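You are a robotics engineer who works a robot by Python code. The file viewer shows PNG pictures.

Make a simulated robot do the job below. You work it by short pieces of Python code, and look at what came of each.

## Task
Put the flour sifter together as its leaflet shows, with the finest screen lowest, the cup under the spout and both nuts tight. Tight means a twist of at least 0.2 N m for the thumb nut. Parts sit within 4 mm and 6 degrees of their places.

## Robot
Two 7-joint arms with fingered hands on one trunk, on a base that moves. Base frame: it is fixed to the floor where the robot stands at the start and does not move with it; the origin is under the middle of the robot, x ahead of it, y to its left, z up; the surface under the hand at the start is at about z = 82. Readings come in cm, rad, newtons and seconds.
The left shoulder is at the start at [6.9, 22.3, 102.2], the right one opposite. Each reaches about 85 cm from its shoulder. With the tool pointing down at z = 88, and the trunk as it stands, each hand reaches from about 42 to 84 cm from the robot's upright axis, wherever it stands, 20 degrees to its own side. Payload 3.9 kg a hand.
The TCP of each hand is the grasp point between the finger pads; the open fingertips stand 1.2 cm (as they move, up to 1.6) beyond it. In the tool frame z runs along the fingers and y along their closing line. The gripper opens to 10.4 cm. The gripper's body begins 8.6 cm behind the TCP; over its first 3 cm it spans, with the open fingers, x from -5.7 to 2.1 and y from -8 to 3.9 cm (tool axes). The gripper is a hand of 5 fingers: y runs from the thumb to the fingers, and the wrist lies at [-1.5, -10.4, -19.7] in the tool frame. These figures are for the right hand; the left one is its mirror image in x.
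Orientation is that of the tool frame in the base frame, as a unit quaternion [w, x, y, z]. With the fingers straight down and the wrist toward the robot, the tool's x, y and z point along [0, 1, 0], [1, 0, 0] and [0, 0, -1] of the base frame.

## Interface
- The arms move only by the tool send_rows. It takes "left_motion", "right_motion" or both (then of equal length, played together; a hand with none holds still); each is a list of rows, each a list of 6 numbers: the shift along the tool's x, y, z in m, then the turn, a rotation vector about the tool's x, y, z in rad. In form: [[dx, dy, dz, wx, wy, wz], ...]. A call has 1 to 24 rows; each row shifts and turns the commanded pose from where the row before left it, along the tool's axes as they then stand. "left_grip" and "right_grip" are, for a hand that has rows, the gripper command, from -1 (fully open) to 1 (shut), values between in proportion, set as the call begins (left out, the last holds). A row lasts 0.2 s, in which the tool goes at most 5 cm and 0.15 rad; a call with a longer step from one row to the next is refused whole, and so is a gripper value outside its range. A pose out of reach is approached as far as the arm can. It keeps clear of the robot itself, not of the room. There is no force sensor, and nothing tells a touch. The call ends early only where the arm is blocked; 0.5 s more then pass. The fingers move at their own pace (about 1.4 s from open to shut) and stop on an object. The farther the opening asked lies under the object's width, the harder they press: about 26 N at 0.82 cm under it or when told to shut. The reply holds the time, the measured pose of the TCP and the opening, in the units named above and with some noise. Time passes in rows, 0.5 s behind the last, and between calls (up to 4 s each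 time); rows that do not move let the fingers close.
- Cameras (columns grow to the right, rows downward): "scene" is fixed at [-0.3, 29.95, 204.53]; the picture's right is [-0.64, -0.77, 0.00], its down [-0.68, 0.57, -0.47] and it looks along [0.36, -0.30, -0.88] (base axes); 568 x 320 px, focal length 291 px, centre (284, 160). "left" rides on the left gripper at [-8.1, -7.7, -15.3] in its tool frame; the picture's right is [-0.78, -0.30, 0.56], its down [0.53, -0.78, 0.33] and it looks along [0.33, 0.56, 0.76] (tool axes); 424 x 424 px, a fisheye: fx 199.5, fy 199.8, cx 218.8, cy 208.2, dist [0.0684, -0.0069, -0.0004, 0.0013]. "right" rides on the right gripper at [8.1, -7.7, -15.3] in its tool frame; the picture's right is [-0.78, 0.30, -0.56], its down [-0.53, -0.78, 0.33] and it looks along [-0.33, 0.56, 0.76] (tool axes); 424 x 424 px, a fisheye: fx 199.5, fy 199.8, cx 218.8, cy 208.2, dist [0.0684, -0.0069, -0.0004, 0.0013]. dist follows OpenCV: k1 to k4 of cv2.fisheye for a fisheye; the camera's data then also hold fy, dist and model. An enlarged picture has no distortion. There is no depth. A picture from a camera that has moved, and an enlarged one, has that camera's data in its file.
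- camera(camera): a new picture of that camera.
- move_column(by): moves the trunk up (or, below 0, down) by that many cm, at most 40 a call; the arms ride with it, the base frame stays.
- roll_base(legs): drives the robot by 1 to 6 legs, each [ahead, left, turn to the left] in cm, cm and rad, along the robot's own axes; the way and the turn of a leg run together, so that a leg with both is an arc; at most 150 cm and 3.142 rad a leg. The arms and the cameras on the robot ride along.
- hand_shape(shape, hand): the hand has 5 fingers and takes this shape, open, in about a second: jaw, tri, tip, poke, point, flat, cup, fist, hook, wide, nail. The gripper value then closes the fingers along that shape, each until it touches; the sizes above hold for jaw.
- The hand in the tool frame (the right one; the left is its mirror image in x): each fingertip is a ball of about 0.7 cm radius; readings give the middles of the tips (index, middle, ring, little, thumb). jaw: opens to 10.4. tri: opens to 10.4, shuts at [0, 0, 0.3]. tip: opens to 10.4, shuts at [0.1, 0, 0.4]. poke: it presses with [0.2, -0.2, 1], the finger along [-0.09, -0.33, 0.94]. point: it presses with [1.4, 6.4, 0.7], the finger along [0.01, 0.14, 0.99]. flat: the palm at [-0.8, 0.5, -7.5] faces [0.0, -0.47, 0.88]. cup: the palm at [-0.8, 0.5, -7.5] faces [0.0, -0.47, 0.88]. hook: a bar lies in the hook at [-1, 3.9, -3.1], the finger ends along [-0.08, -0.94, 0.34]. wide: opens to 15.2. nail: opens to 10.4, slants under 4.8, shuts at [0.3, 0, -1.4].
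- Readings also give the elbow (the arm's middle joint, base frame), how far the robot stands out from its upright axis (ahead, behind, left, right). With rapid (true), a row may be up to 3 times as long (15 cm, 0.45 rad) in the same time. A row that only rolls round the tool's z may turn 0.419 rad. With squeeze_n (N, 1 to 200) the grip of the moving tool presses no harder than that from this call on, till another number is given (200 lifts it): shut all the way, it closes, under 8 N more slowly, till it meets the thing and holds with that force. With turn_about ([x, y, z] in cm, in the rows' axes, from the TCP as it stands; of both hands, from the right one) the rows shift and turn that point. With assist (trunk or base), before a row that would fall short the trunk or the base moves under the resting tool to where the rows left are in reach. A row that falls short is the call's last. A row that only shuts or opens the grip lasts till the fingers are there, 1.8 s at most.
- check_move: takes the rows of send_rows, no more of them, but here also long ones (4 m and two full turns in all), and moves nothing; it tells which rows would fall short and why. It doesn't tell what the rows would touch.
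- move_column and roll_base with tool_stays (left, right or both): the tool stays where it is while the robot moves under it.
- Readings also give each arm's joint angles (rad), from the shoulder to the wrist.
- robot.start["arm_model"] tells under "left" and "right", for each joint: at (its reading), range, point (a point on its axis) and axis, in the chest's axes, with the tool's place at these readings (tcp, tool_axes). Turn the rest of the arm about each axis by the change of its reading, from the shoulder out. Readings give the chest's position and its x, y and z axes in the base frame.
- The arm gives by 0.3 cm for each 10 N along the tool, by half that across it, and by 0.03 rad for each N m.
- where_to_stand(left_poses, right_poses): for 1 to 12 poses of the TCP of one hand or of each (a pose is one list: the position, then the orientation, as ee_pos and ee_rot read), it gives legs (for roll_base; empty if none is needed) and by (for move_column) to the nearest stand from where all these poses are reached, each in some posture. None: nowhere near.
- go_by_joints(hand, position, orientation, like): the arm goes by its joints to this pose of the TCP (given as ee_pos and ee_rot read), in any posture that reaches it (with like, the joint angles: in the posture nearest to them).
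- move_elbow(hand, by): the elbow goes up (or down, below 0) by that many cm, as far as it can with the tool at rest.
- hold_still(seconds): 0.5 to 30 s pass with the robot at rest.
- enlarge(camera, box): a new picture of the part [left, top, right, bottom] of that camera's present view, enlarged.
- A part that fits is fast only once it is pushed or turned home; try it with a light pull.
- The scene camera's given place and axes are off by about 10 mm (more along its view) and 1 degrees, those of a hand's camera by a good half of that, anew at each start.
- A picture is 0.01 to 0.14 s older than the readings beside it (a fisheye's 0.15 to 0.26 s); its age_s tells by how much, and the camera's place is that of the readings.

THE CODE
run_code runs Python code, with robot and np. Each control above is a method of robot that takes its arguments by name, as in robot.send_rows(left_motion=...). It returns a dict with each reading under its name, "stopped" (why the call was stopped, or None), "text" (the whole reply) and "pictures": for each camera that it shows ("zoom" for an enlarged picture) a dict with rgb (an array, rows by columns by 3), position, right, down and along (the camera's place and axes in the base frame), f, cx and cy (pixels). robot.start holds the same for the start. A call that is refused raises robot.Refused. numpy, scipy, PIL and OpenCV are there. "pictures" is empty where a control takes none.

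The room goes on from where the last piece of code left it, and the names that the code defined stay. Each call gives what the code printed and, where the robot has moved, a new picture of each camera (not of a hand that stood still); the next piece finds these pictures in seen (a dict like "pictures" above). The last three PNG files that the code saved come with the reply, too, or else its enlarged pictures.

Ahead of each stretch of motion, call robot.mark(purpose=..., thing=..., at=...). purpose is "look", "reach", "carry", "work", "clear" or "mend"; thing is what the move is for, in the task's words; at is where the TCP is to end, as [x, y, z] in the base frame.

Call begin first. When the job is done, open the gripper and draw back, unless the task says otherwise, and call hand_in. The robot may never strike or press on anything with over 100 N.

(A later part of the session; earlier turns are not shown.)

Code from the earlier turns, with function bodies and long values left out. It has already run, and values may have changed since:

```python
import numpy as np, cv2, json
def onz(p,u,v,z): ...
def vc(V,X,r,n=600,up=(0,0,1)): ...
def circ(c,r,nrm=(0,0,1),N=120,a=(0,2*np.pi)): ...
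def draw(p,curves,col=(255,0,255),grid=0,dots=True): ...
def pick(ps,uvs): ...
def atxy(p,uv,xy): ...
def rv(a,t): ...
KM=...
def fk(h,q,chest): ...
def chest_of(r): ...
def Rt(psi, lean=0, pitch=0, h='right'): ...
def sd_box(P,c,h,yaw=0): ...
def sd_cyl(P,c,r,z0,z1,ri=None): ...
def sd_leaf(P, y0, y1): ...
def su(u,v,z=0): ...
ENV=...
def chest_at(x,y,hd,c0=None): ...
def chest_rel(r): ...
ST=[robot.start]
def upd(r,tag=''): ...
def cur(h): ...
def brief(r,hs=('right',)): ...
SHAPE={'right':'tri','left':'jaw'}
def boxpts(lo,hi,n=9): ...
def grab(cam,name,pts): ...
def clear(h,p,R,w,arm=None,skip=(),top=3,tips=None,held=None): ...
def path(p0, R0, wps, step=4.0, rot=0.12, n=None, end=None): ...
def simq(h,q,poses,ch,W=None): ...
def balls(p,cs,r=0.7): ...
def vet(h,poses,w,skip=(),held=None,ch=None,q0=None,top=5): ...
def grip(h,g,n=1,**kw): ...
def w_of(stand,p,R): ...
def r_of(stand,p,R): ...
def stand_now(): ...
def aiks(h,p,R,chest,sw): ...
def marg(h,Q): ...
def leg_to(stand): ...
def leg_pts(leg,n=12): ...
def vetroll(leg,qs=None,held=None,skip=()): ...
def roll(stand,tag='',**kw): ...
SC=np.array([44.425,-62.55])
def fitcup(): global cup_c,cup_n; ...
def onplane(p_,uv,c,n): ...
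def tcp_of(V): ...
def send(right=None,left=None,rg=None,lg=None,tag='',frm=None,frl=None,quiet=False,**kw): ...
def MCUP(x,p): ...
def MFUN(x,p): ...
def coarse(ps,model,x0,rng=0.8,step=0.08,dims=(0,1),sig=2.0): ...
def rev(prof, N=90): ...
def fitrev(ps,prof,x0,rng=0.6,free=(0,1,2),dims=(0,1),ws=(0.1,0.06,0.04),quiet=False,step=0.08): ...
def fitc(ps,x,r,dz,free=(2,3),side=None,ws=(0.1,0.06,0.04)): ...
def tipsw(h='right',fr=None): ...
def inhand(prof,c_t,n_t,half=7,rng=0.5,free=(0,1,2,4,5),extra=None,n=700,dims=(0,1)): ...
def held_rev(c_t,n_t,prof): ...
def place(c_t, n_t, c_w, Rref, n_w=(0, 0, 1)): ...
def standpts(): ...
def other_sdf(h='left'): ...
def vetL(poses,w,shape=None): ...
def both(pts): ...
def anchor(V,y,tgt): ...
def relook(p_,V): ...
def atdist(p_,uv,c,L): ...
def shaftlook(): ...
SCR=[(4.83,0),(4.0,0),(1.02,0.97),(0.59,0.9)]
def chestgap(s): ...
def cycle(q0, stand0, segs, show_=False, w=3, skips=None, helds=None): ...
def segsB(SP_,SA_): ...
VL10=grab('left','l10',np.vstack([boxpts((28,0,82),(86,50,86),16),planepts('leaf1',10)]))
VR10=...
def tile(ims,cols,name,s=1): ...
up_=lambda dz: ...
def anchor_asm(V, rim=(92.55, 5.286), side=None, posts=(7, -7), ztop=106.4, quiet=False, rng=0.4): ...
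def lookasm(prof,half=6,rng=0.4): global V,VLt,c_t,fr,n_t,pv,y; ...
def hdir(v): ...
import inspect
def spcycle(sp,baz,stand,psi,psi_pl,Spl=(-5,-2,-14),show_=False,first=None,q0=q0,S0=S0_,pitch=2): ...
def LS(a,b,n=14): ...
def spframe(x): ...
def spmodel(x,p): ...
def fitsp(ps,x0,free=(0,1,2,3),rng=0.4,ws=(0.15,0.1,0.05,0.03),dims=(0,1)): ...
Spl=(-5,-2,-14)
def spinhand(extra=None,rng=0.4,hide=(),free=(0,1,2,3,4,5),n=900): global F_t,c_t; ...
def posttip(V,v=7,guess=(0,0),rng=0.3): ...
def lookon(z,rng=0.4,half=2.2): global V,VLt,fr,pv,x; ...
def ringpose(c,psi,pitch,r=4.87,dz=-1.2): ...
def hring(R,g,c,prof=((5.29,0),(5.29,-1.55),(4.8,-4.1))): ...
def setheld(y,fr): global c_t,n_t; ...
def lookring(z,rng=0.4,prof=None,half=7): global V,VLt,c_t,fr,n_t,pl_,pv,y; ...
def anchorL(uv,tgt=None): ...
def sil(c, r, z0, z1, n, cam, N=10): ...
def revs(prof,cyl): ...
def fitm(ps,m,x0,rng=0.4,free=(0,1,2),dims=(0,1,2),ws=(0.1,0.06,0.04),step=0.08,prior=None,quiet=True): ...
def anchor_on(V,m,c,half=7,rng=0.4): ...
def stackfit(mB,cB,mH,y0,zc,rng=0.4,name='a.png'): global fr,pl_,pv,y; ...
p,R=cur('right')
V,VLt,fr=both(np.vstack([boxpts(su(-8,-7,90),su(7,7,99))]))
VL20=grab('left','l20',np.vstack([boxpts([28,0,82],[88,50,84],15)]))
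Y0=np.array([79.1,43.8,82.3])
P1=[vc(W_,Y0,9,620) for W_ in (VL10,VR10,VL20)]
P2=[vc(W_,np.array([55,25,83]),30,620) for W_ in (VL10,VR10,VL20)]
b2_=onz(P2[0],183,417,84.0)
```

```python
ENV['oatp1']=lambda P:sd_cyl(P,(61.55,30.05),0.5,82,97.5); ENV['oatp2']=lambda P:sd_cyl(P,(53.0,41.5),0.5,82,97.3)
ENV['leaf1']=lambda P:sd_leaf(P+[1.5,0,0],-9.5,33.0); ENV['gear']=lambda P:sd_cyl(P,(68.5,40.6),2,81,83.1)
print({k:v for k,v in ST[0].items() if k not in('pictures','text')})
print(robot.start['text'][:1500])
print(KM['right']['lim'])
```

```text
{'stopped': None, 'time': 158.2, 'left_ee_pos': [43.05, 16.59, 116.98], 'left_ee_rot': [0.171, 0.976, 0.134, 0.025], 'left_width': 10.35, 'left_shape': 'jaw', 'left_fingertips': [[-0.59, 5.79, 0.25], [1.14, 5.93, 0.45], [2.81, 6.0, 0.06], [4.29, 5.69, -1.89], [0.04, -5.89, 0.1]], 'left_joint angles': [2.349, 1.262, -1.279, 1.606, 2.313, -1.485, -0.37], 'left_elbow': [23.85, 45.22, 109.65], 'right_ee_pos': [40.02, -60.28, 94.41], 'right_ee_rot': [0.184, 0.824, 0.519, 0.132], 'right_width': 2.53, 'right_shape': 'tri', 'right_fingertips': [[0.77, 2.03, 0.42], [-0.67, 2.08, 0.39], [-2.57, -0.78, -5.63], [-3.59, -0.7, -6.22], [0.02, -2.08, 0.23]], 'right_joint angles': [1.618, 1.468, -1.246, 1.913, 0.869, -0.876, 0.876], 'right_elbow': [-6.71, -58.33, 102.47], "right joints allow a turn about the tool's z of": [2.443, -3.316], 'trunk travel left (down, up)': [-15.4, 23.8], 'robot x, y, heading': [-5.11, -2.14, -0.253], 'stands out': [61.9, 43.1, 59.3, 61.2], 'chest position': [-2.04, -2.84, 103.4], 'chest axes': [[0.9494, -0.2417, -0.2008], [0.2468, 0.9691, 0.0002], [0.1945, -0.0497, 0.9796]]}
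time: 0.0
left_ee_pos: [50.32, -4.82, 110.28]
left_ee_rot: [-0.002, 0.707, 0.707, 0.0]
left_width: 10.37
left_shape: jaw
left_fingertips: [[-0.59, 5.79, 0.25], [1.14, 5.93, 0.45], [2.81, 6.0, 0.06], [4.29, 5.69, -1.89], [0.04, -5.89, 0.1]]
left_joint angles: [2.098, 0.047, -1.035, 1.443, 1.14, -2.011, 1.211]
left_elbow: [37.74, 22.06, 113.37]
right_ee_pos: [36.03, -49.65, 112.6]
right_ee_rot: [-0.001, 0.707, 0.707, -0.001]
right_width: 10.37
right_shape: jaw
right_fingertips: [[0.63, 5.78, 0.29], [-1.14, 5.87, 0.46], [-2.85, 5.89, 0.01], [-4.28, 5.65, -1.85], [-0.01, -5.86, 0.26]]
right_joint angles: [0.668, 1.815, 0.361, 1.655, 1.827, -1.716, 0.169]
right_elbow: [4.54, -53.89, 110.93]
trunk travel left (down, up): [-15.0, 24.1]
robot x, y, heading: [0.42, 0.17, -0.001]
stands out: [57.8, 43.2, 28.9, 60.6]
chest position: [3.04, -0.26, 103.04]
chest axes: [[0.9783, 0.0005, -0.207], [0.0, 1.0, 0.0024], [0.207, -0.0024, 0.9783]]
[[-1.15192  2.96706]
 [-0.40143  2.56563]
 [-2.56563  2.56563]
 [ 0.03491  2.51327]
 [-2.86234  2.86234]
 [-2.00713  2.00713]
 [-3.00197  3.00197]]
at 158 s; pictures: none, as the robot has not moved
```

```python
SHAPE['right']='tip'
c0=chest_rel(ST[0]); YS=np.array([78.14,43.3,82.0]); gY=YS+[0,0,1.55]
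out=[]
for hd in (-10,0,10,20,30,40):
  for sy in range(20,100,8):
    for sx in (0,4,8,12):
      s=(sx,sy,hd)
      if chestgap(s)<2.5: continue
      ch=chest_at(*s,c0=c0)
      for psi in (-70,-55,-40,-25,-10,5):
        Rg=Rt(psi,18.5,2)
        for sw in (80,95,110):
          for q in aiks('right',gY,Rg,ch,sw):
            if q[0]<1.2: continue
            m=min(marg('right',q[None]),q[3]-0.3)
            if m<0.3: continue
            Ps=fk('right',q,ch)[2]; cl=clear('right',gY,Rg,4,Ps,skip=('table',),top=1)[0]
            if cl[0]>2.5: out.append((round(np.hypot(sx+5,sy+2)+0.35*abs(hd+14)),s,psi,sw,round(m,2),cl,np.round(q,2).tolist()))
out.sort(key=lambda t:t[0])
for sw in (80,95,110):
    for t in [t for t in out if t[3]==sw][:6]: print(t)
SHAPE['right']='tri'
```

```text
(88, (4, 84, -10), -70, 80, np.float64(0.35), (3.1, 'gear', 'little'), [1.69, 0.3, -1.39, 0.65, 0.75, -1.24, 1.61])
(91, (0, 84, 0), -70, 80, np.float64(0.32), (3.1, 'gear', 'little'), [1.69, 0.48, -1.37, 0.62, 0.75, -1.22, 1.58])
(99, (4, 92, 0), -70, 80, np.float64(0.53), (3.1, 'gear', 'little'), [1.65, 0.72, -1.34, 0.83, 0.78, -1.21, 1.54])
(103, (0, 92, 10), -70, 80, np.float64(0.45), (3.1, 'gear', 'little'), [1.64, 0.88, -1.31, 0.75, 0.8, -1.17, 1.49])
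(103, (0, 92, 10), -55, 80, np.float64(0.49), (2.6, 'oatp2', 'fore'), [1.62, 0.95, -1.29, 0.79, 0.95, -1.02, 1.2])
(103, (4, 92, 10), -70, 80, np.float64(0.74), (3.1, 'gear', 'little'), [1.56, 1.04, -1.24, 1.06, 0.76, -1.27, 1.59])
(41, (0, 20, 40), -55, 95, np.float64(0.31), (2.6, 'oatp1', 'fore'), [1.78, 0.27, -1.66, 0.61, 0.91, -1.57, 2.13])
(67, (4, 52, 20), -55, 95, np.float64(0.45), (2.7, 'oatp1', 'fore'), [1.82, 0.75, -1.69, 1.46, 0.88, -1.56, 2.17])
(73, (0, 52, 40), -55, 95, np.float64(0.48), (2.7, 'oatp2', 'fore'), [1.9, 1.28, -1.78, 1.6, 0.87, -1.53, 2.14])
(88, (4, 84, -10), -70, 95, np.float64(0.35), (3.1, 'gear', 'little'), [1.78, 0.31, -1.66, 0.65, 0.97, -1.17, 1.67])
(91, (0, 84, 0), -70, 95, np.float64(0.32), (3.1, 'gear', 'little'), [1.78, 0.48, -1.66, 0.62, 0.98, -1.15, 1.64])
(95, (0, 84, 10), -70, 95, np.float64(0.65), (2.7, 'oatp2', 'fore'), [1.8, 0.85, -1.68, 0.95, 0.93, -1.23, 1.76])
(41, (0, 20, 40), -55, 110, np.float64(0.31), (2.9, 'oatp2', 'fore'), [1.85, 0.26, -1.93, 0.61, 1.15, -1.5, 2.17])
(43, (4, 28, 20), -55, 110, np.float64(0.35), (2.8, 'oatp2', 'fore'), [1.86, -0.03, -1.91, 0.65, 1.15, -1.48, 2.16])
(46, (0, 28, 30), -55, 110, np.float64(0.44), (2.9, 'oatp2', 'fore'), [1.87, 0.23, -1.93, 0.74, 1.14, -1.47, 2.17])
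(49, (0, 28, 40), -70, 110, np.float64(0.35), (3.1, 'gear', 'little'), [1.89, 0.43, -1.95, 0.81, 1.18, -1.66, 2.4])
(49, (0, 28, 40), -55, 110, np.float64(0.48), (3.1, 'oatp1', 'fore'), [1.94, 0.56, -1.98, 1.06, 1.13, -1.53, 2.31])
(51, (4, 36, 20), -70, 110, np.float64(0.37), (3.1, 'gear', 'little'), [1.88, 0.12, -1.91, 0.82, 1.17, -1.64, 2.37])
at 158 s; pictures: none, as the robot has not moved
```

```python
SHAPE['right']='tip'
def cyc2(q0,stand0,segs,w=3,skips=None,helds=None,c0=None):
    q=np.array(q0,float); S=stand0; m=9; c0=c0 or chest_rel(ST[0]); worst=(99,); n=0
    for k,(kind,a) in enumerate(segs):
        if kind=='roll': S=a; continue
        ch=chest_at(*S,c0=c0); p,R=fk('right',q,ch)[:2]
        if kind=='for': a=[w_of(S,*r_of(a[0],*x_)) if i>=a[2] else x_ for i,x_ in enumerate(a[1])]
        ps=path(p,R,a); Q=simq('right',q,ps,ch); n+=len(ps)
        if abs(np.diff(np.vstack([q,Q]),axis=0)).max()>0.35: return -9,(-9,),n,q
        m=min(m,marg('right',Q),Q[:,3].min()-0.3); q=Q[-1]
        if m<0.1: return m,(-9,),n,q
        if (skips or {}).get(k)!='all':
            for (p_,R_),q_ in list(zip(ps,Q))[::-2]:
                cl=clear('right',p_,R_,w,fk('right',q_,ch)[2],skip=('table',)+tuple((skips or {}).get(k,())),top=1,held=(helds or {}).get(k))[0]
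                if cl[0]<worst[0]: worst=cl+(k,)
    return round(m,2),worst,n,q
p,R=cur('right'); q0=np.array(ST[0]['right_joint angles']); S0_=stand_now()
def ysegs(s,psi):
    Rg=Rt(psi,18.5,2); Rpl=Rt(-68,18.5,2)
    ex=[(p+[0,0,4],R),(p+[-1,2,10],R),(np.array([43,-50,112.]),Rt(-45,10,14))]
    return [('move',ex),('roll',s),('move',[(gY+[-4,1,24],Rt(psi,18.5,6)),(gY+[0,0,6],Rg),(gY,Rg)]),
          ('for',(Spl,[(gY+[0,0,6],Rg),(gY+[-4,1,24],Rt(psi,18.5,4)),(su(-2,0,112),Rpl)],2)),('roll',Spl),('move',[(su(0,0,110),Rpl),(su(0,0,96.8),Rpl)])]
out=[]
for hd in (10,20,30,40,50):
  for sy in (20,28,36,44,52,60,70,80):
    for sx in (0,4):
      s=(sx,sy,hd)
      if chestgap(s)<2.5: continue
      for psi in (-55,-35,-15):
        m,wc,n,q=cyc2(q0,S0_,ysegs(s,psi),skips={0:'all',5:'all'})
        if m>0.15: out.append((wc[0],s,psi,m,wc[1:],n))
out.sort(key=lambda t:-t[0])
for t in out[:25]: print(t)
SHAPE['right']='tri'
```

```text
(2.1, (0, 44, 10), -35, np.float64(0.17), ('leaf1', 'little', 2), 54)
(2.1, (0, 60, 40), -35, np.float64(0.16), ('leaf1', 'little', 2), 46)
(1.9, (0, 60, 30), -35, np.float64(0.21), ('oatp2', 'fore', 2), 39)
(1.7, (4, 60, 10), -35, np.float64(0.2), ('oatp2', 'fore', 2), 41)
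(1.7, (0, 52, 20), -35, np.float64(0.21), ('oatp1', 'fore', 2), 40)
(1.6, (0, 52, 10), -35, np.float64(0.2), ('oatp2', 'fore', 2), 47)
(1.6, (4, 70, 10), -15, np.float64(0.25), ('leaf1', 'little', 2), 39)
(1.6, (0, 28, 20), -35, np.float64(0.17), ('oatp1', 'fore', 2), 57)
(1.6, (0, 70, 20), -15, np.float64(0.25), ('leaf1', 'little', 2), 39)
(1.6, (0, 70, 30), -15, np.float64(0.25), ('leaf1', 'little', 2), 45)
(1.6, (0, 70, 40), -15, np.float64(0.22), ('leaf1', 'little', 2), 54)
(1.4, (0, 60, 20), -35, np.float64(0.25), ('oatp2', 'fore', 2), 38)
(1.4, (0, 60, 50), -15, np.float64(0.18), ('oatp1', 'fore', 2), 56)
(1.3, (0, 60, 40), -15, np.float64(0.23), ('oatp1', 'fore', 2), 46)
(1.2, (0, 70, 10), -15, np.float64(0.25), ('oatp2', 'fore', 2), 40)
(1.2, (0, 52, 30), -35, np.float64(0.16), ('oatp1', 'fore', 2), 39)
(1.1, (4, 52, 10), -35, np.float64(0.16), ('oatp1', 'fore', 2), 46)
(0.9, (0, 60, 10), -15, np.float64(0.25), ('oatp1', 'fore', 2), 42)
(0.8, (0, 60, 30), -15, np.float64(0.25), ('oatp1', 'fore', 2), 38)
(0.7, (0, 44, 20), -35, np.float64(0.19), ('oatp1', 'fore', 2), 43)
(0.6, (0, 60, 10), -35, np.float64(0.24), ('oatp2', 'fore', 2), 42)
(0.6, (0, 70, 40), -35, np.float64(0.18), ('oatp2', 'fore', 2), 54)
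(0.5, (0, 36, 20), -35, np.float64(0.18), ('oatp1', 'fore', 2), 50)
(0.5, (0, 60, 20), -15, np.float64(0.25), ('oatp1', 'fore', 2), 37)
(0.5, (0, 70, 30), -35, np.float64(0.23), ('oatp2', 'fore', 2), 45)
at 158 s; pictures: none, as the robot has not moved
```

```python
SHAPE['right']='tip'
print(c0)
for dz,dp in ((8,0),(8,7),(14,11)):
    c1=(c0[0]+[-dp*0.45,0,dz],rv([0,1,0],-np.radians(dp))@c0[1]); out=[]
    ex=path(p,R,[(p+[0,0,4],R),(p+[-1,2,10],R),(np.array([43,-50,112.]),Rt(-45,10,14))]); ch=chest_of(ST[0]); q1=simq('right',q0,ex,ch)[-1]
    for hd in (10,20,30,40):
      for sy in (28,36,44,52,60):
        for sx in (2,6):
          s=(sx,sy,hd)
          if chestgap(s)<2.5: continue
          for psi in (-50,-35):
            m,wc,n,q=cyc2(q1,S0_,ysegs(s,psi)[1:],skips={4:'all'},c0=c1)
            if m>0.15: out.append((wc[0],s,psi,m,wc[1:],n))
    out.sort(key=lambda t:-t[0]); print(dz,dp)
    for t in out[:10]: print('  ',t)
SHAPE['right']='tri'
```

```text
(array([3.14748587e+00, 9.07343115e-02, 1.03400000e+02]), array([[ 9.79630933e-01, -3.65473421e-03,  2.00773199e-01],
       [ 3.61791219e-03,  9.99993304e-01,  5.50327642e-04],
       [-2.00773866e-01,  1.87261823e-04,  9.79637596e-01]]))
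8 0
   (2.1, (2, 36, 10), -35, np.float64(0.18), ('leaf1', 'little', 1), 52)
   (2.1, (2, 44, 10), -35, np.float64(0.21), ('leaf1', 'little', 1), 46)
   (2.1, (2, 52, 10), -35, np.float64(0.24), ('leaf1', 'little', 1), 39)
   (2.1, (6, 60, 10), -35, np.float64(0.25), ('leaf1', 'little', 1), 34)
   (2.1, (2, 52, 20), -35, np.float64(0.25), ('leaf1', 'little', 1), 32)
   (2.1, (2, 60, 20), -35, np.float64(0.26), ('leaf1', 'little', 1), 30)
   (2.1, (2, 52, 30), -35, np.float64(0.22), ('leaf1', 'little', 1), 31)
   (2.1, (2, 60, 30), -35, np.float64(0.25), ('leaf1', 'little', 1), 32)
   (1.9, (2, 60, 10), -35, np.float64(0.26), ('oatp2', 'fore', 1), 35)
   (1.8, (2, 28, 20), -35, np.float64(0.18), ('oatp1', 'fore', 1), 48)
8 7
   (2.3, (2, 60, 30), -50, np.float64(0.17), ('oatp2', 'fore', 1), 36)
   (2.1, (6, 36, 10), -35, np.float64(0.17), ('leaf1', 'little', 1), 52)
   (2.1, (2, 44, 10), -35, np.float64(0.23), ('leaf1', 'little', 1), 46)
   (2.1, (6, 44, 10), -35, np.float64(0.2), ('leaf1', 'little', 1), 46)
   (2.1, (2, 52, 10), -35, np.float64(0.25), ('leaf1', 'little', 1), 41)
   (2.1, (6, 52, 10), -35, np.float64(0.23), ('leaf1', 'little', 1), 40)
   (2.1, (6, 60, 10), -35, np.float64(0.25), ('leaf1', 'little', 1), 36)
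   (2.1, (2, 36, 20), -35, np.float64(0.23), ('leaf1', 'little', 1), 43)
   (2.1, (2, 44, 20), -35, np.float64(0.25), ('leaf1', 'little', 1), 38)
   (2.1, (2, 52, 20), -35, np.float64(0.25), ('leaf1', 'little', 1), 34)
14 11
   (3.2, (2, 36, 30), -50, np.float64(0.16), ('leaf1', 'little', 1), 38)
   (3.2, (2, 44, 30), -50, np.float64(0.16), ('leaf1', 'little', 1), 36)
   (3.2, (2, 52, 30), -50, np.float64(0.2), ('leaf1', 'little', 1), 36)
   (3.2, (2, 60, 30), -50, np.float64(0.25), ('leaf1', 'little', 1), 37)
   (2.4, (2, 44, 20), -50, np.float64(0.21), ('oatp2', 'fore', 1), 40)
   (2.3, (6, 52, 10), -50, np.float64(0.19), ('oatp2', 'fore', 1), 43)
   (2.3, (2, 52, 20), -50, np.float64(0.24), ('oatp2', 'fore', 1), 37)
   (2.2, (2, 60, 20), -50, np.float64(0.25), ('oatp2', 'fore', 1), 34)
   (2.1, (6, 36, 10), -35, np.float64(0.17), ('leaf1', 'little', 1), 53)
   (2.1, (6, 44, 10), -35, np.float64(0.22), ('leaf1', 'little', 1), 48)
at 158 s; pictures: none, as the robot has not moved
```

```python
p,R=cur('right')
ps=path(p,R,[(p+[0,0,3.5],R),(p+[-1.5,2,7],Rt(-32,5,20))],step=2.5); q=vet('right',ps,2.6)
r=send(right=ps,frm=(p,R),tag='exit ring')
r=upd(robot.move_column(by=12),'col'); brief(r,['right','left']); print(r['trunk travel left (down, up)'],chest_rel(r))
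```

```text
rows 6 margin 0.61 (row 0 j4) dq 0.13 q [1.78, 1.38, -1.14, 1.89, 1.04, -1.25, 0.86] sw 74 elb [-4.0, -58.0, 104.0] [(0.6, 'ring1', 'index', 0), (1.2, 'funnel', 'thumb', 0), (1.5, 'shaft', 'middle', 0), (1.8, 'sp1', 'middle', 0), (2.3, 'sring', 'thumb', 0)]
t 159.9 stopped None base [-5.11, -2.14, -0.253] chest [-2.04, -2.83, 103.4]
  right [38.54, -58.1, 101.3] [0.132, 0.863, 0.472, 0.119] w 2.53 q [1.77, 1.37, -1.12, 1.9, 1.03, -1.26, 0.86] elb [-3.93, -58.39, 103.35] sw 73
  err right [ 0.02  0.18 -0.11] [-0.29  0.21  0.17]
t 162.1 stopped None base [-5.11, -2.14, -0.253] chest [-6.33, -1.72, 115.85]
  right [38.54, -58.26, 113.07] [0.13, 0.862, 0.474, 0.121] w 2.53 q [1.2, 1.15, -0.6, 1.76, 0.87, -1.36, 0.71] elb [-1.84, -56.08, 111.45] sw 60
  left [43.26, 16.49, 128.92] [0.171, 0.976, 0.133, 0.022] w 10.35 q [1.63, 1.01, -0.51, 1.51, 1.97, -1.72, -0.28] elb [27.19, 40.53, 117.59] sw 36
[-27.4, 11.8] (array([-1.28629236e+00,  1.01251971e-01,  1.15850000e+02]), array([[ 9.98625547e-01, -3.65949827e-03,  5.22840717e-02],
       [ 3.66521991e-03,  9.99993283e-01, -1.35518382e-05],
       [-5.22836709e-02,  2.05165832e-04,  9.98632252e-01]]))
at 162 s; pictures: scene, right, left
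```

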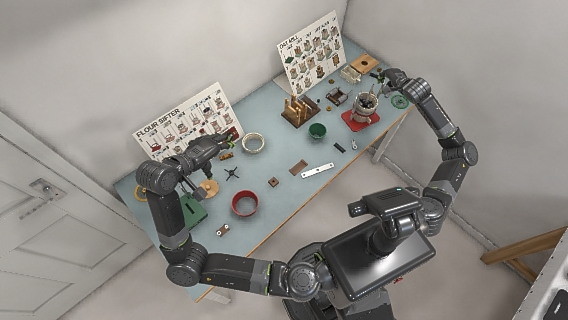

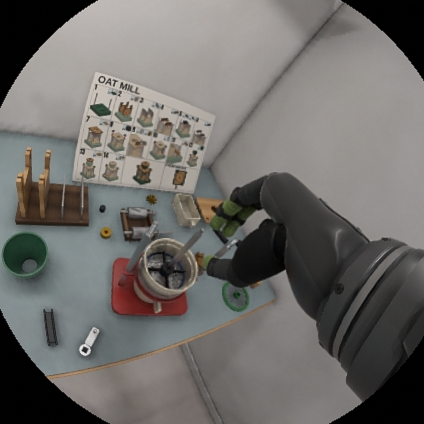

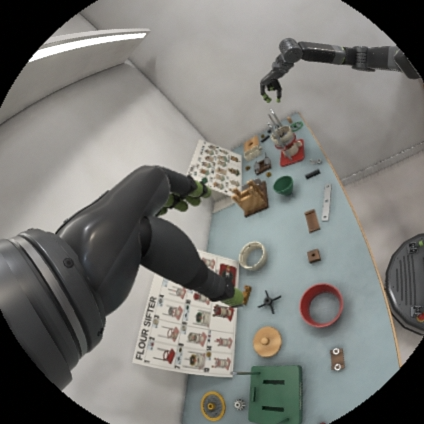

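```python
VS3=grab('scene','s3',np.vstack([boxpts([-45,-40,0],[45,110,0],25),boxpts([20,30,0],[40,55,80],9)]))
pa=vc(VS3,np.array([5,45,10.]),70,900)
gridc=[np.array([[x_,y_,0] for y_ in np.arange(-40,141,2.)]) for x_ in (-40,-20,0,20,40)]+[np.array([[x_,y_,0] for x_ in np.arange(-40,41,2.)]) for y_ in range(-40,141,20)]
VL21=grab('left','l21',boxpts([-10,-40,0],[40,40,30],12)); pb=vc(VL21,np.array([10,0,20.]),45,900)
tile([draw(pa,gridc,grid=50),draw(pb,[],grid=50)],2,'a.png')
```

```text
at 162 s; pictures: a.png
```

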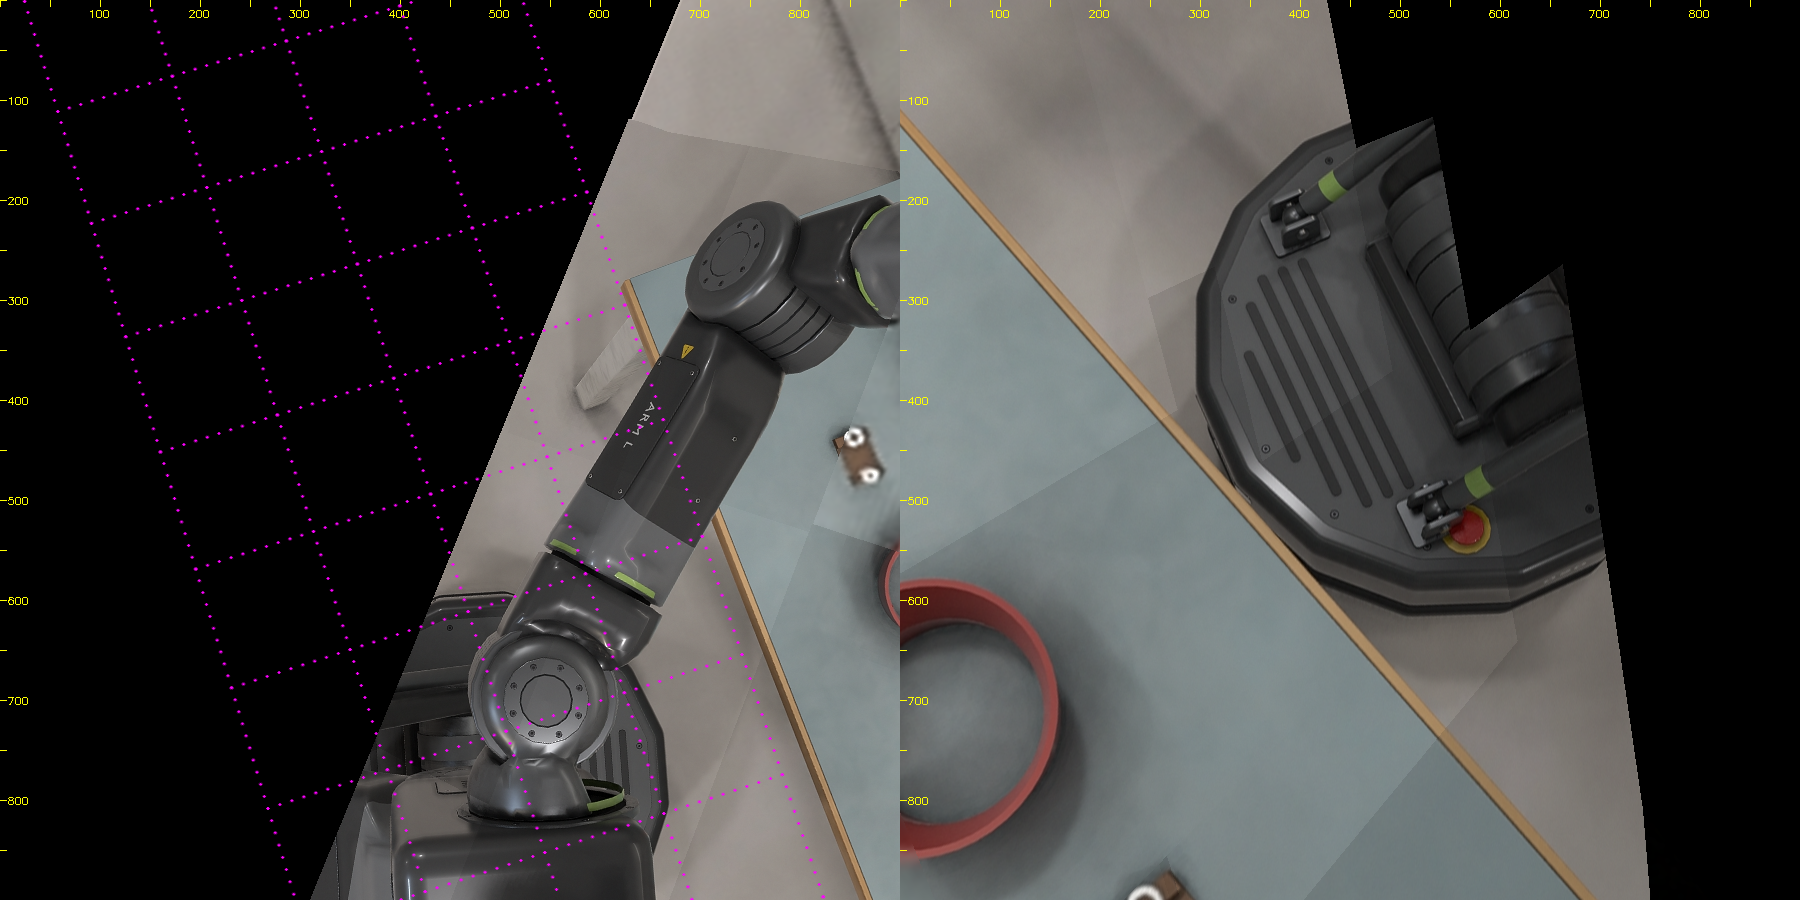

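```python
print('leg',[np.round(onz(pa,u,v,0),1).tolist() for u,v in ((575,392),(586,410),(604,402))])
s_=stand_now()
for z_ in (15,25):
    P=[r_of(s_,onz(pb,u,v,z_),np.eye(3))[0] for u,v in ((450,122),(415,140),(335,205),(298,300),(297,400),(335,480),(400,555),(500,603),(610,605),(700,560))]
    print(z_,np.round(np.array(P)[:,:2]).tolist())
    P=[r_of(s_,onz(pa,u,v,z_),np.eye(3))[0] for u,v in ((435,594),(510,595),(630,670),(663,725),(668,810))]
    print(z_,np.round(np.array(P)[:,:2]).tolist())
print('floor seen', [np.round(onz(VS3.tiles()[-1],u,v,0)).tolist() for u,v in ((0,319),(100,319),(150,319),(0,280),(100,262))])
```

```text
leg [[27.7, 48.6, 0.0], [28.5, 45.3, 0.0], [31.7, 45.6, 0.0]]
15 [[-2.0, -30.0], [2.0, -30.0], [14.0, -26.0], [22.0, -17.0], [26.0, -7.0], [26.0, 3.0], [23.0, 13.0], [15.0, 21.0], [5.0, 26.0], [-5.0, 26.0]]
15 [[-6.0, 26.0], [6.0, 25.0], [23.0, 13.0], [27.0, 5.0], [27.0, -7.0]]
25 [[0.0, -25.0], [4.0, -25.0], [15.0, -21.0], [22.0, -13.0], [26.0, -3.0], [26.0, 5.0], [23.0, 15.0], [16.0, 22.0], [7.0, 27.0], [-2.0, 26.0]]
25 [[-5.0, 27.0], [5.0, 26.0], [22.0, 14.0], [26.0, 6.0], [26.0, -5.0]]
floor seen [[110.0, 159.0, 0.0], [71.0, 113.0, 0.0], [51.0, 90.0, 0.0], [133.0, 153.0, 0.0], [103.0, 99.0, 0.0]]
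at 162 s; pictures: none, as the robot has not moved
```

```python
SHAPE['right']='tip'
def leggap(s): return float(sd_box(np.array([s[0],s[1],0.]),(29.8,47.1,0),(2.1,1.8,5)))-27
p,R=cur('right'); q0=np.array(ST[0]['right_joint angles']); S0_=stand_now()
def ysegs(s,psi,Spl=Spl,psp=-68,pit=2):
    Rg=Rt(psi,18.5,pit); Rpl=Rt(psp,18.5,pit)
    return [('roll',s),('move',[(gY+[-4,1,24],Rt(psi,18.5,6)),(gY+[0,0,6],Rg),(gY,Rg)]),
          ('for',(Spl,[(gY+[0,0,6],Rg),(gY+[-4,1,24],Rt(psi,18.5,4)),(su(-2,0,112),Rpl)],2)),('roll',Spl),('move',[(su(0,0,110),Rpl),(su(0,0,96.8),Rpl)])]
out=[]
for hd in (15,25,35,45):
  for sy in (20,26,32,38,46,54):
    for sx in (-2,1,4,7):
      s=(sx,sy,hd)
      if chestgap(s)<2.5 or leggap(s)<2.3: continue
      for psi in (-50,-35,-20):
        m,wc,n,q=cyc2(q0,S0_,ysegs(s,psi),skips={4:'all'})
        if m>0.1: out.append((wc[0],s,psi,m,wc[1:],n))
out.sort(key=lambda t:-t[0])
for t in out[:25]: print(t)
SHAPE['right']='tri'
```

```text
(2.1, (1, 32, 25), -35, np.float64(0.23), ('leaf1', 'little', 1), 44)
(2.1, (1, 26, 35), -35, np.float64(0.23), ('leaf1', 'little', 1), 39)
(2.1, (-2, 32, 35), -35, np.float64(0.28), ('leaf1', 'little', 1), 36)
(2.1, (-2, 38, 35), -35, np.float64(0.24), ('leaf1', 'little', 1), 34)
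(2.1, (1, 20, 45), -35, np.float64(0.2), ('leaf1', 'little', 1), 38)
(2.1, (-2, 26, 45), -35, np.float64(0.22), ('leaf1', 'little', 1), 38)
(2.1, (-2, 46, 45), -35, np.float64(0.22), ('leaf1', 'little', 1), 38)
(2.1, (-2, 54, 45), -35, np.float64(0.32), ('leaf1', 'little', 1), 39)
(2.0, (-2, 38, 45), -35, np.float64(0.17), ('oatp1', 'fore', 1), 38)
(1.9, (1, 32, 35), -35, np.float64(0.17), ('oatp1', 'fore', 1), 36)
(1.9, (-2, 46, 35), -35, np.float64(0.24), ('oatp2', 'fore', 1), 34)
(1.9, (-2, 32, 45), -35, np.float64(0.17), ('oatp1', 'fore', 1), 38)
(1.8, (-2, 38, 25), -35, np.float64(0.24), ('oatp2', 'fore', 1), 38)
(1.7, (-2, 46, 15), -20, np.float64(0.15), ('leaf1', 'little', 1), 43)
(1.7, (-2, 54, 15), -20, np.float64(0.34), ('leaf1', 'little', 1), 36)
(1.7, (-2, 38, 25), -20, np.float64(0.32), ('leaf1', 'little', 1), 39)
(1.7, (-2, 46, 25), -20, np.float64(0.34), ('leaf1', 'little', 1), 33)
(1.7, (-2, 54, 25), -20, np.float64(0.35), ('leaf1', 'little', 1), 31)
(1.7, (-2, 26, 35), -20, np.float64(0.16), ('leaf1', 'little', 1), 38)
(1.7, (-2, 54, 35), -20, np.float64(0.35), ('leaf1', 'little', 1), 31)
(1.7, (-2, 54, 45), -20, np.float64(0.35), ('leaf1', 'little', 1), 37)
(1.6, (-2, 26, 45), -50, np.float64(0.12), ('oatp2', 'fore', 1), 42)
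(1.6, (-2, 54, 45), -50, np.float64(0.13), ('oatp2', 'fore', 1), 42)
(1.5, (-2, 54, 35), -35, np.float64(0.3), ('oatp2', 'fore', 1), 34)
(1.4, (1, 32, 25), -20, np.float64(0.28), ('oatp1', 'fore', 1), 44)
at 162 s; pictures: none, as the robot has not moved
```

```python
SHAPE['right']='tip'
for s,psi in (((-1,31,34),-37),((-2,32,35),-40),((0,29,32),-38)):
    print(s,psi,round(leggap(s),1)); cycle(q0,S0_,ysegs(s,psi),show_=True,w=4)
vetroll(leg_to((-1,31,34))); print(np.round(leg_pts(leg_to((-1,31,34)),8),1))
SHAPE['right']='tri'
```

```text
(-1, 31, 34) -37 5.1
  rows 17 margin 0.25 (row 8 j6) dq 0.12 q [1.18, 0.31, -0.86, 0.66, 0.2, -1.22, 1.69] sw 52 elb [42.0, 24.0, 103.0] [(0.4, 'table', 'thumb', 16), (2.2, 'leaf1', 'little', 16), (2.3, 'oatp2', 'fore', 16), (3.8, 'oatp1', 'fore', 16), (4.9, 'gear', 'little', 16)]
  rows 14 margin 0.25 (row 9 j6) dq 0.12 q [1.34, 0.87, -0.58, 1.35, 0.63, -1.68, 1.08] sw 47 elb [45.0, 6.0, 111.0] [(1.7, 'table', 'thumb', 0), (2.4, 'leaf1', 'little', 0), (3.1, 'oatp2', 'fore', 0), (4.2, 'oatp1', 'fore', 0), (5.5, 'gear', 'little', 0)]
  rows 7 margin 0.36 (row 0 j6) dq 0.07 q [1.02, 0.88, -0.59, 1.36, 0.57, -1.38, 1.22] sw 55 elb [5.0, -52.0, 105.0] [(0.4, 'shaft', 'middle', 3), (1.0, 'ring1', 'thumb', 6), (1.4, 'postR', 'ring', 4), (2.3, 'sp1', 'thumb', 6), (3.3, 'postL', 'thumb', 4)]
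(-2, 32, 35) -40 5.5
  rows 17 margin 0.24 (row 8 j6) dq 0.11 q [1.19, 0.32, -0.84, 0.61, 0.19, -1.22, 1.71] sw 52 elb [42.0, 25.0, 104.0] [(0.4, 'table', 'thumb', 16), (2.0, 'oatp2', 'fore', 16), (2.4, 'leaf1', 'little', 16), (4.7, 'gear', 'little', 16), (4.7, 'oatp1', 'fore', 16)]
  rows 13 margin 0.25 (row 7 j6) dq 0.13 q [1.34, 0.87, -0.58, 1.35, 0.63, -1.68, 1.08] sw 47 elb [44.0, 8.0, 111.0] [(1.7, 'table', 'thumb', 0), (2.6, 'leaf1', 'little', 0), (2.8, 'oatp2', 'fore', 0), (5.0, 'oatp1', 'fore', 0), (5.4, 'gear', 'little', 0)]
  rows 7 margin 0.36 (row 0 j6) dq 0.07 q [1.02, 0.88, -0.59, 1.36, 0.57, -1.38, 1.22] sw 55 elb [5.0, -52.0, 105.0] [(0.4, 'shaft', 'middle', 3), (1.0, 'ring1', 'thumb', 6), (1.4, 'postR', 'ring', 4), (2.3, 'sp1', 'thumb', 6), (3.3, 'postL', 'thumb', 4)]
(0, 29, 32) -38 5.1
  rows 16 margin 0.26 (row 7 j6) dq 0.14 q [1.23, 0.18, -0.88, 0.51, 0.18, -1.19, 1.71] sw 52 elb [42.0, 24.0, 105.0] [(0.4, 'table', 'thumb', 15), (2.3, 'leaf1', 'little', 15), (2.4, 'oatp2', 'fore', 15), (4.5, 'oatp1', 'fore', 15), (4.8, 'gear', 'little', 15)]
  rows 16 margin 0.23 (row 11 j6) dq 0.11 q [1.34, 0.87, -0.57, 1.35, 0.62, -1.68, 1.08] sw 47 elb [45.0, 3.0, 111.0] [(1.6, 'table', 'thumb', 0), (2.4, 'leaf1', 'little', 0), (3.1, 'oatp2', 'fore', 0), (4.7, 'oatp1', 'fore', 0), (5.4, 'gear', 'little', 0)]
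  rows 7 margin 0.36 (row 0 j6) dq 0.07 q [1.02, 0.88, -0.59, 1.36, 0.57, -1.38, 1.22] sw 55 elb [5.0, -52.0, 105.0] [(0.4, 'shaft', 'middle', 3), (1.0, 'ring1', 'thumb', 6), (1.4, 'postR', 'ring', 4), (2.3, 'sp1', 'thumb', 6), (3.3, 'postL', 'thumb', 4)]
  roll [9.96, 32.94, 0.85] chest gap 6.3 [(6.6, 'postL', 'right', 'index', 1), (7.4, 'shaft', 'right', 'index', 0), (11.8, 'postR', 'right', 'index', 0), (15.6, 'oatp1', 'right', 'thumb', 15)]
[[ -5.1  -2.1 -14.5]
 [ -2.8   2.2  -7.6]
 [ -1.1   6.8  -0.6]
 [  0.1  11.6   6.3]
 [  0.7  16.4  13.2]
 [  0.7  21.3  20.1]
 [  0.2  26.2  27.1]
 [ -1.   31.   34. ]]
at 162 s; pictures: none, as the robot has not moved
```

```python
robot.mark(purpose='reach',thing='yellow screen',at=[float(v) for v in gY])
r=upd(robot.hand_shape(shape='tip',hand='right'),'tip'); SHAPE['right']='tip'
S_y=(-1,31,34); roll(S_y)
Va=grab('right','r22',np.vstack([boxpts([50,25,82],[86,50,98],12)]))
p,R=cur('right'); Rg=Rt(-37,18.5,2)
ps=path(p,R,[(gY+[-4,1,24],Rt(-37,18.5,6)),(gY+[0,0,7],Rg)]); q=vet('right',ps,5)
tile([draw(vc(Va,np.array([68,38,88]),22,900),[circ(YS,4.83),circ([61.55,30.05,97.5],0.5,N=12),circ([53,41.5,97.3],0.5,N=12)],grid=50)],1,'a.png')
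```

```text
t 166.0 stopped None base [-0.37, 32.26, 0.569] chest [-1.83, 31.44, 115.78]
  stand [-0.37 32.26 32.6 ] right [70.1, 25.88, 113.32] w 9.71
  rows 15 margin 0.24 (row 8 j6) dq 0.12 q [1.24, 0.36, -0.84, 0.82, 0.24, -1.38, 1.62] sw 52 elb [44.0, 22.0, 105.0] [(3.1, 'leaf1', 'little', 14), (6.7, 'oatp1', 'fore', 14), (6.7, 'oatp2', 'fore', 14), (7.4, 'table', 'thumb', 14), (8.9, 'gear', 'thumb', 14)]
at 166 s; pictures: scene, right, left, a.png
```

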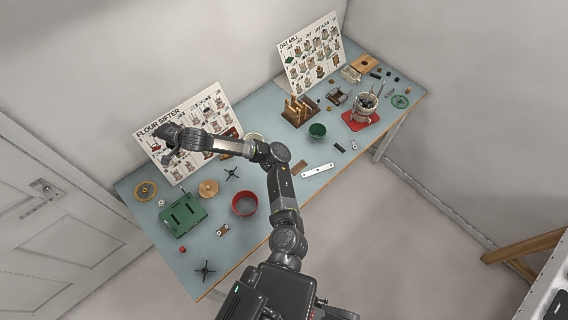

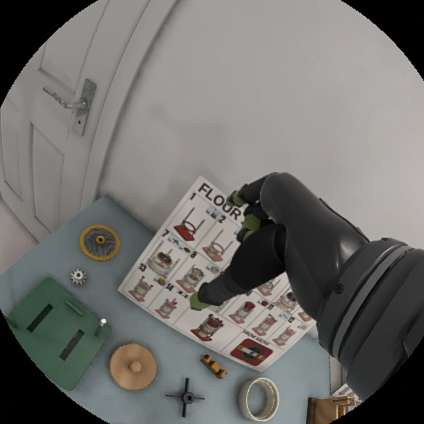

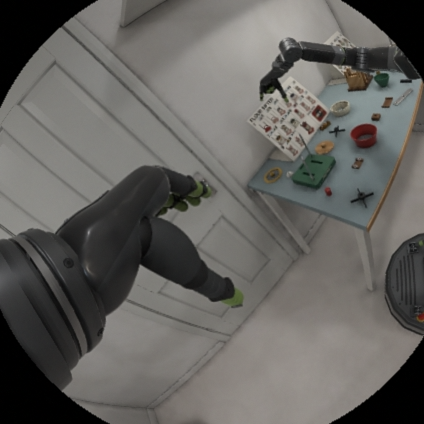

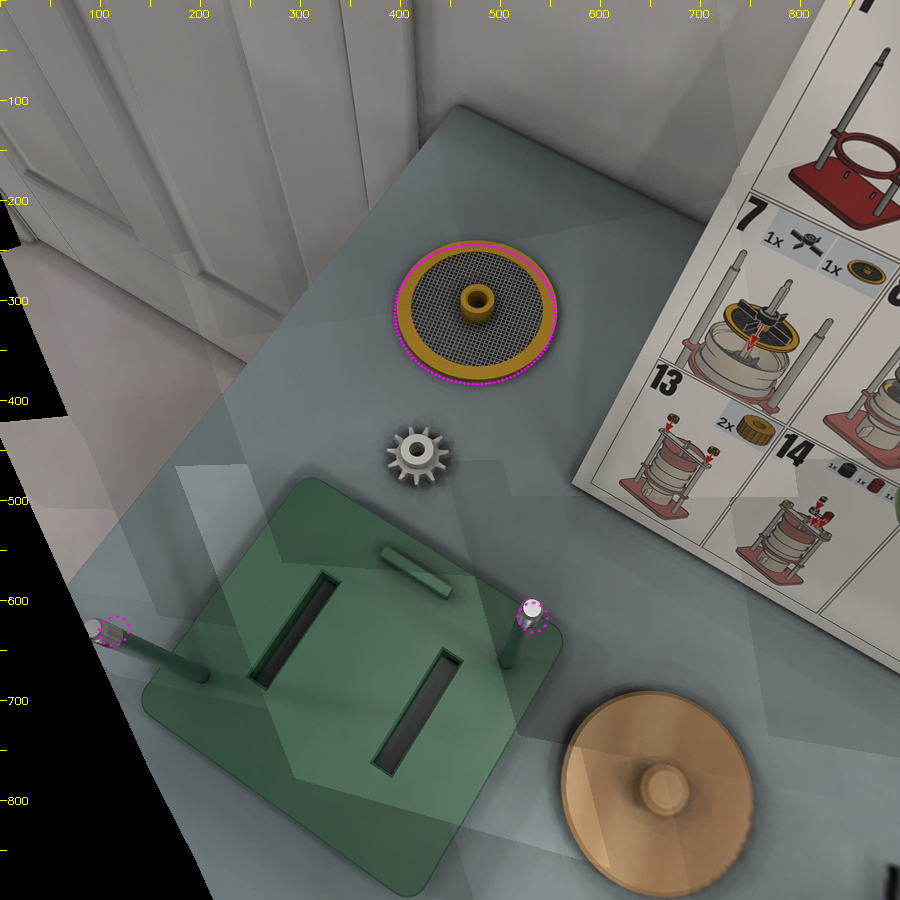

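```python
pa=vc(Va,np.array([68,38,88]),22,900); o2=pick([pa,P2[0]],[(93,629),(158,305)]); o1=pick([pa,P2[0]],[(532,608),(210,177)])
ENV['oatp2']=(lambda o:lambda P:sd_cyl(P,o[:2],0.5,82,o[2]))(o2.copy())
ps=path(p,R,[(gY+[-4,1,24],Rt(-37,18.5,6)),(gY+[0,0,4],Rg)]); q=vet('right',ps,5)
r=send(right=ps,frm=(p,R),rg=0.27,tag='hover yellow')
Vb=grab('right','r23',boxpts(YS-[6,6,0],YS+[6,6,6])); fr=tcp_of(Vb); print(fr[0],r['right_fingertips'])
VLt=grab('left','l23',boxpts([45,25,82],[86,48,108],12))
pb=vc(Vb,YS,6,900); y=fitrev([pb],SCR,YS,rng=0.6,free=(0,1,2))
tile([draw(pb,[a for a,b in rev(SCR)(y,pb)]+balls(pb,[tipsw(fr=fr)[i] for i in (0,4)])),vc(VLt,np.array([64,38,95]),22,900)],2,'a.png')
```

```text
[52.58 41.83 97.67] [0.15 0.15]
[61.68 30.11 97.57] [0.15 0.15]
  rows 15 margin 0.25 (row 8 j6) dq 0.13 q [1.21, 0.35, -0.85, 0.78, 0.22, -1.32, 1.65] sw 52 elb [43.0, 23.0, 104.0] [(2.7, 'leaf1', 'little', 14), (4.4, 'table', 'thumb', 14), (4.8, 'oatp2', 'fore', 14), (5.1, 'oatp1', 'fore', 14), (7.0, 'gear', 'thumb', 14)]
t 171.9 stopped None base [-0.37, 32.26, 0.569] chest [-1.8, 31.4, 115.99]
  right [78.03, 43.31, 87.62] [-0.055, 0.885, 0.436, 0.151] w 3.99 q [1.2, 0.34, -0.83, 0.79, 0.2, -1.34, 1.65] elb [43.12, 22.43, 104.11] sw 51
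  err right [-0.11  0.01  0.07] [-0.13  0.01 -0.23]
[78.24093561 43.28491656 87.72642322] [[-0.01, 2.62, 0.42], [-0.91, -0.37, -4.7], [-2.5, -0.68, -5.45], [-3.59, -0.7, -6.22], [-0.03, -2.7, 0.31]]
fit [78.145 43.282 82.201  0.     0.     0.   ] med 0.008 inl 0.93
at 172 s; pictures: scene, right, a.png
```

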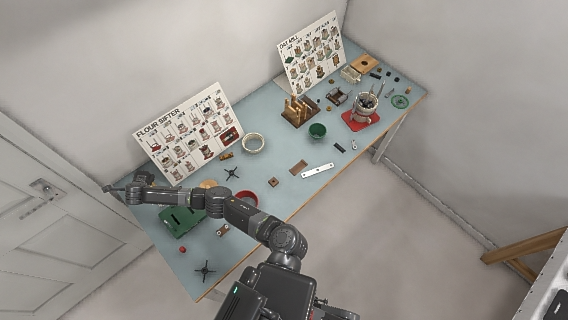

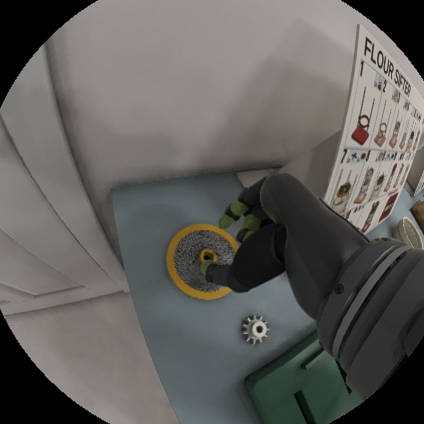

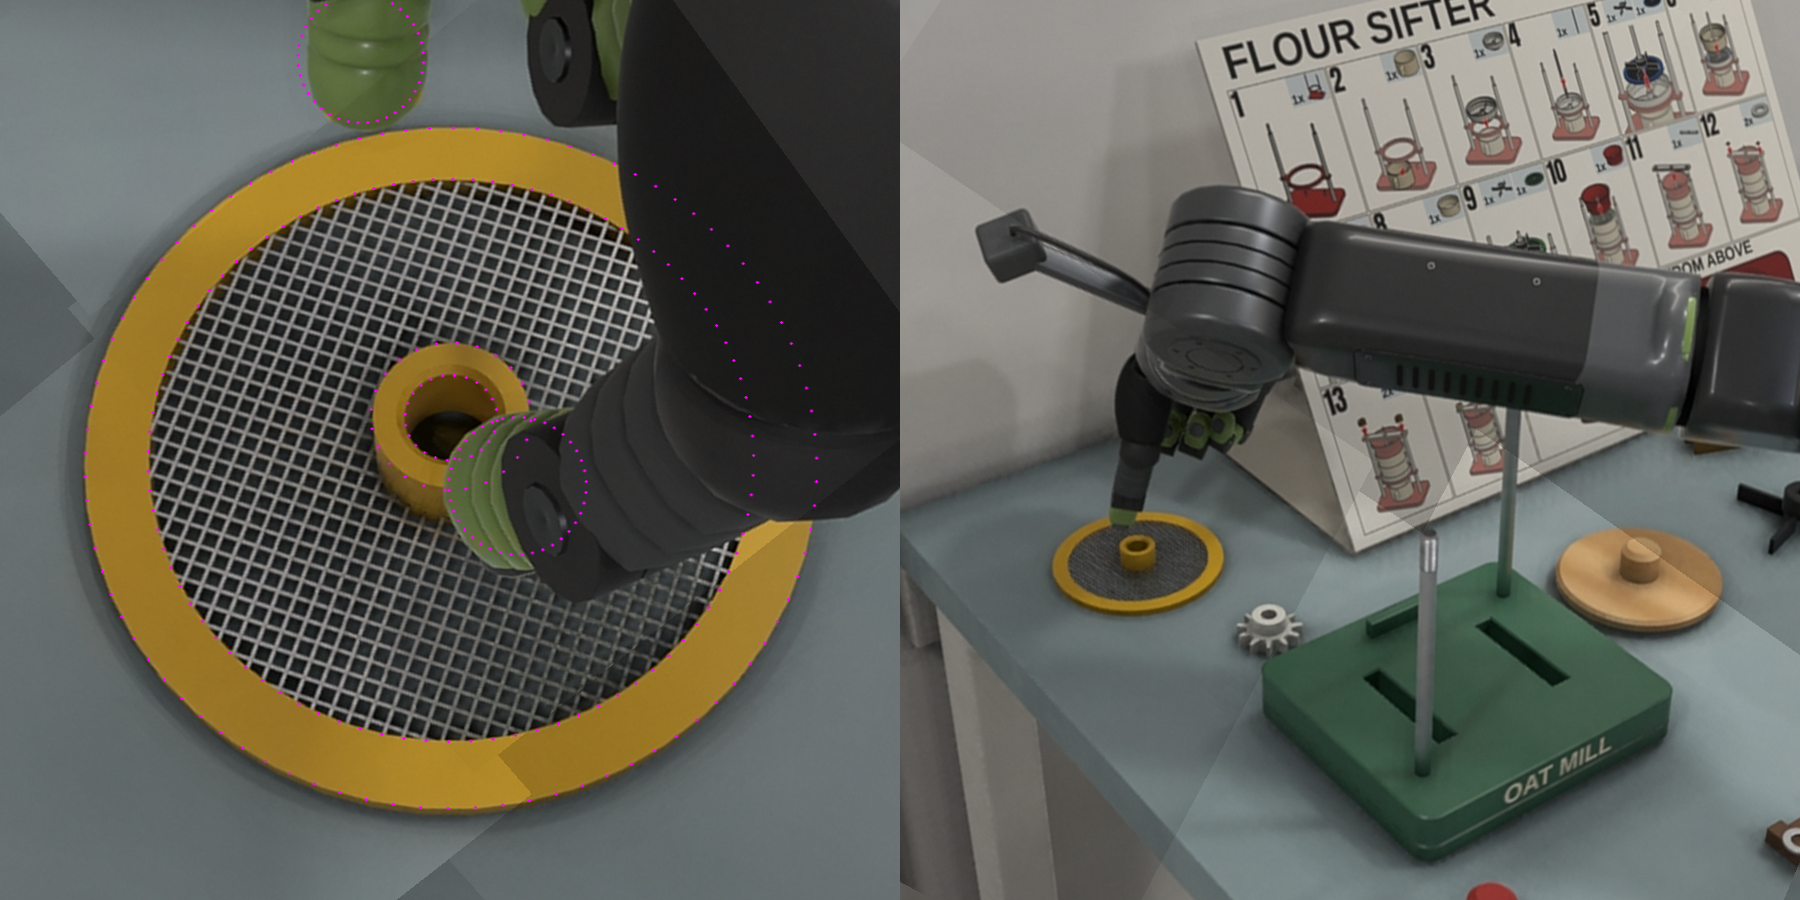

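```python
YS=y[:3].copy(); g=np.array([YS[0],YS[1],83.85-0.33])-Rg@np.array([0.12,0.1,0.35]); print(g)
r=send(right=path(*fr,[(g,Rg)],step=1.5),frm=fr,tag='down yellow',quiet=True)
Vb=grab('right','r24',boxpts(YS-[6,6,0],YS+[6,6,3])); fr=tcp_of(Vb); print(fr[0])
VLt=grab('left','l24',boxpts(YS-[6,6,0],YS+[6,6,8]))
pb=vc(Vb,YS,5.5,900); y=fitrev([pb],SCR,YS,rng=0.5,free=(0,1,2),dims=(0,1,2),step=0.1)
T=tipsw(fr=fr); print('hub in tool',np.round((y[:3]+[0,0,1.2]-fr[0])@fr[1],2),'tips rel',np.round(T[0]-y[:3],2),np.round(T[4]-y[:3],2))
tile([draw(pb,[a for a,b in rev(SCR)(y,pb)]+balls(pb,[T[i] for i in (0,4)])),vc(VLt,YS+[0,0,1],5.5,900)],2,'a.png')
```

```text
[77.92105451 43.17095746 83.81032493]
  err right [-0.04  0.08 -0.  ] [-0.05  0.05 -0.11]
[77.98896696 43.22660484 83.863839  ]
fit [78.088 43.31  82.136  0.     0.     0.   ] med 0.009 inl 0.88
hub in tool [-0.05  0.01  0.54] tips rel [ 2.06 -1.6   1.42] [-2.18  1.62  1.33]
at 174 s; pictures: scene, right, a.png
```

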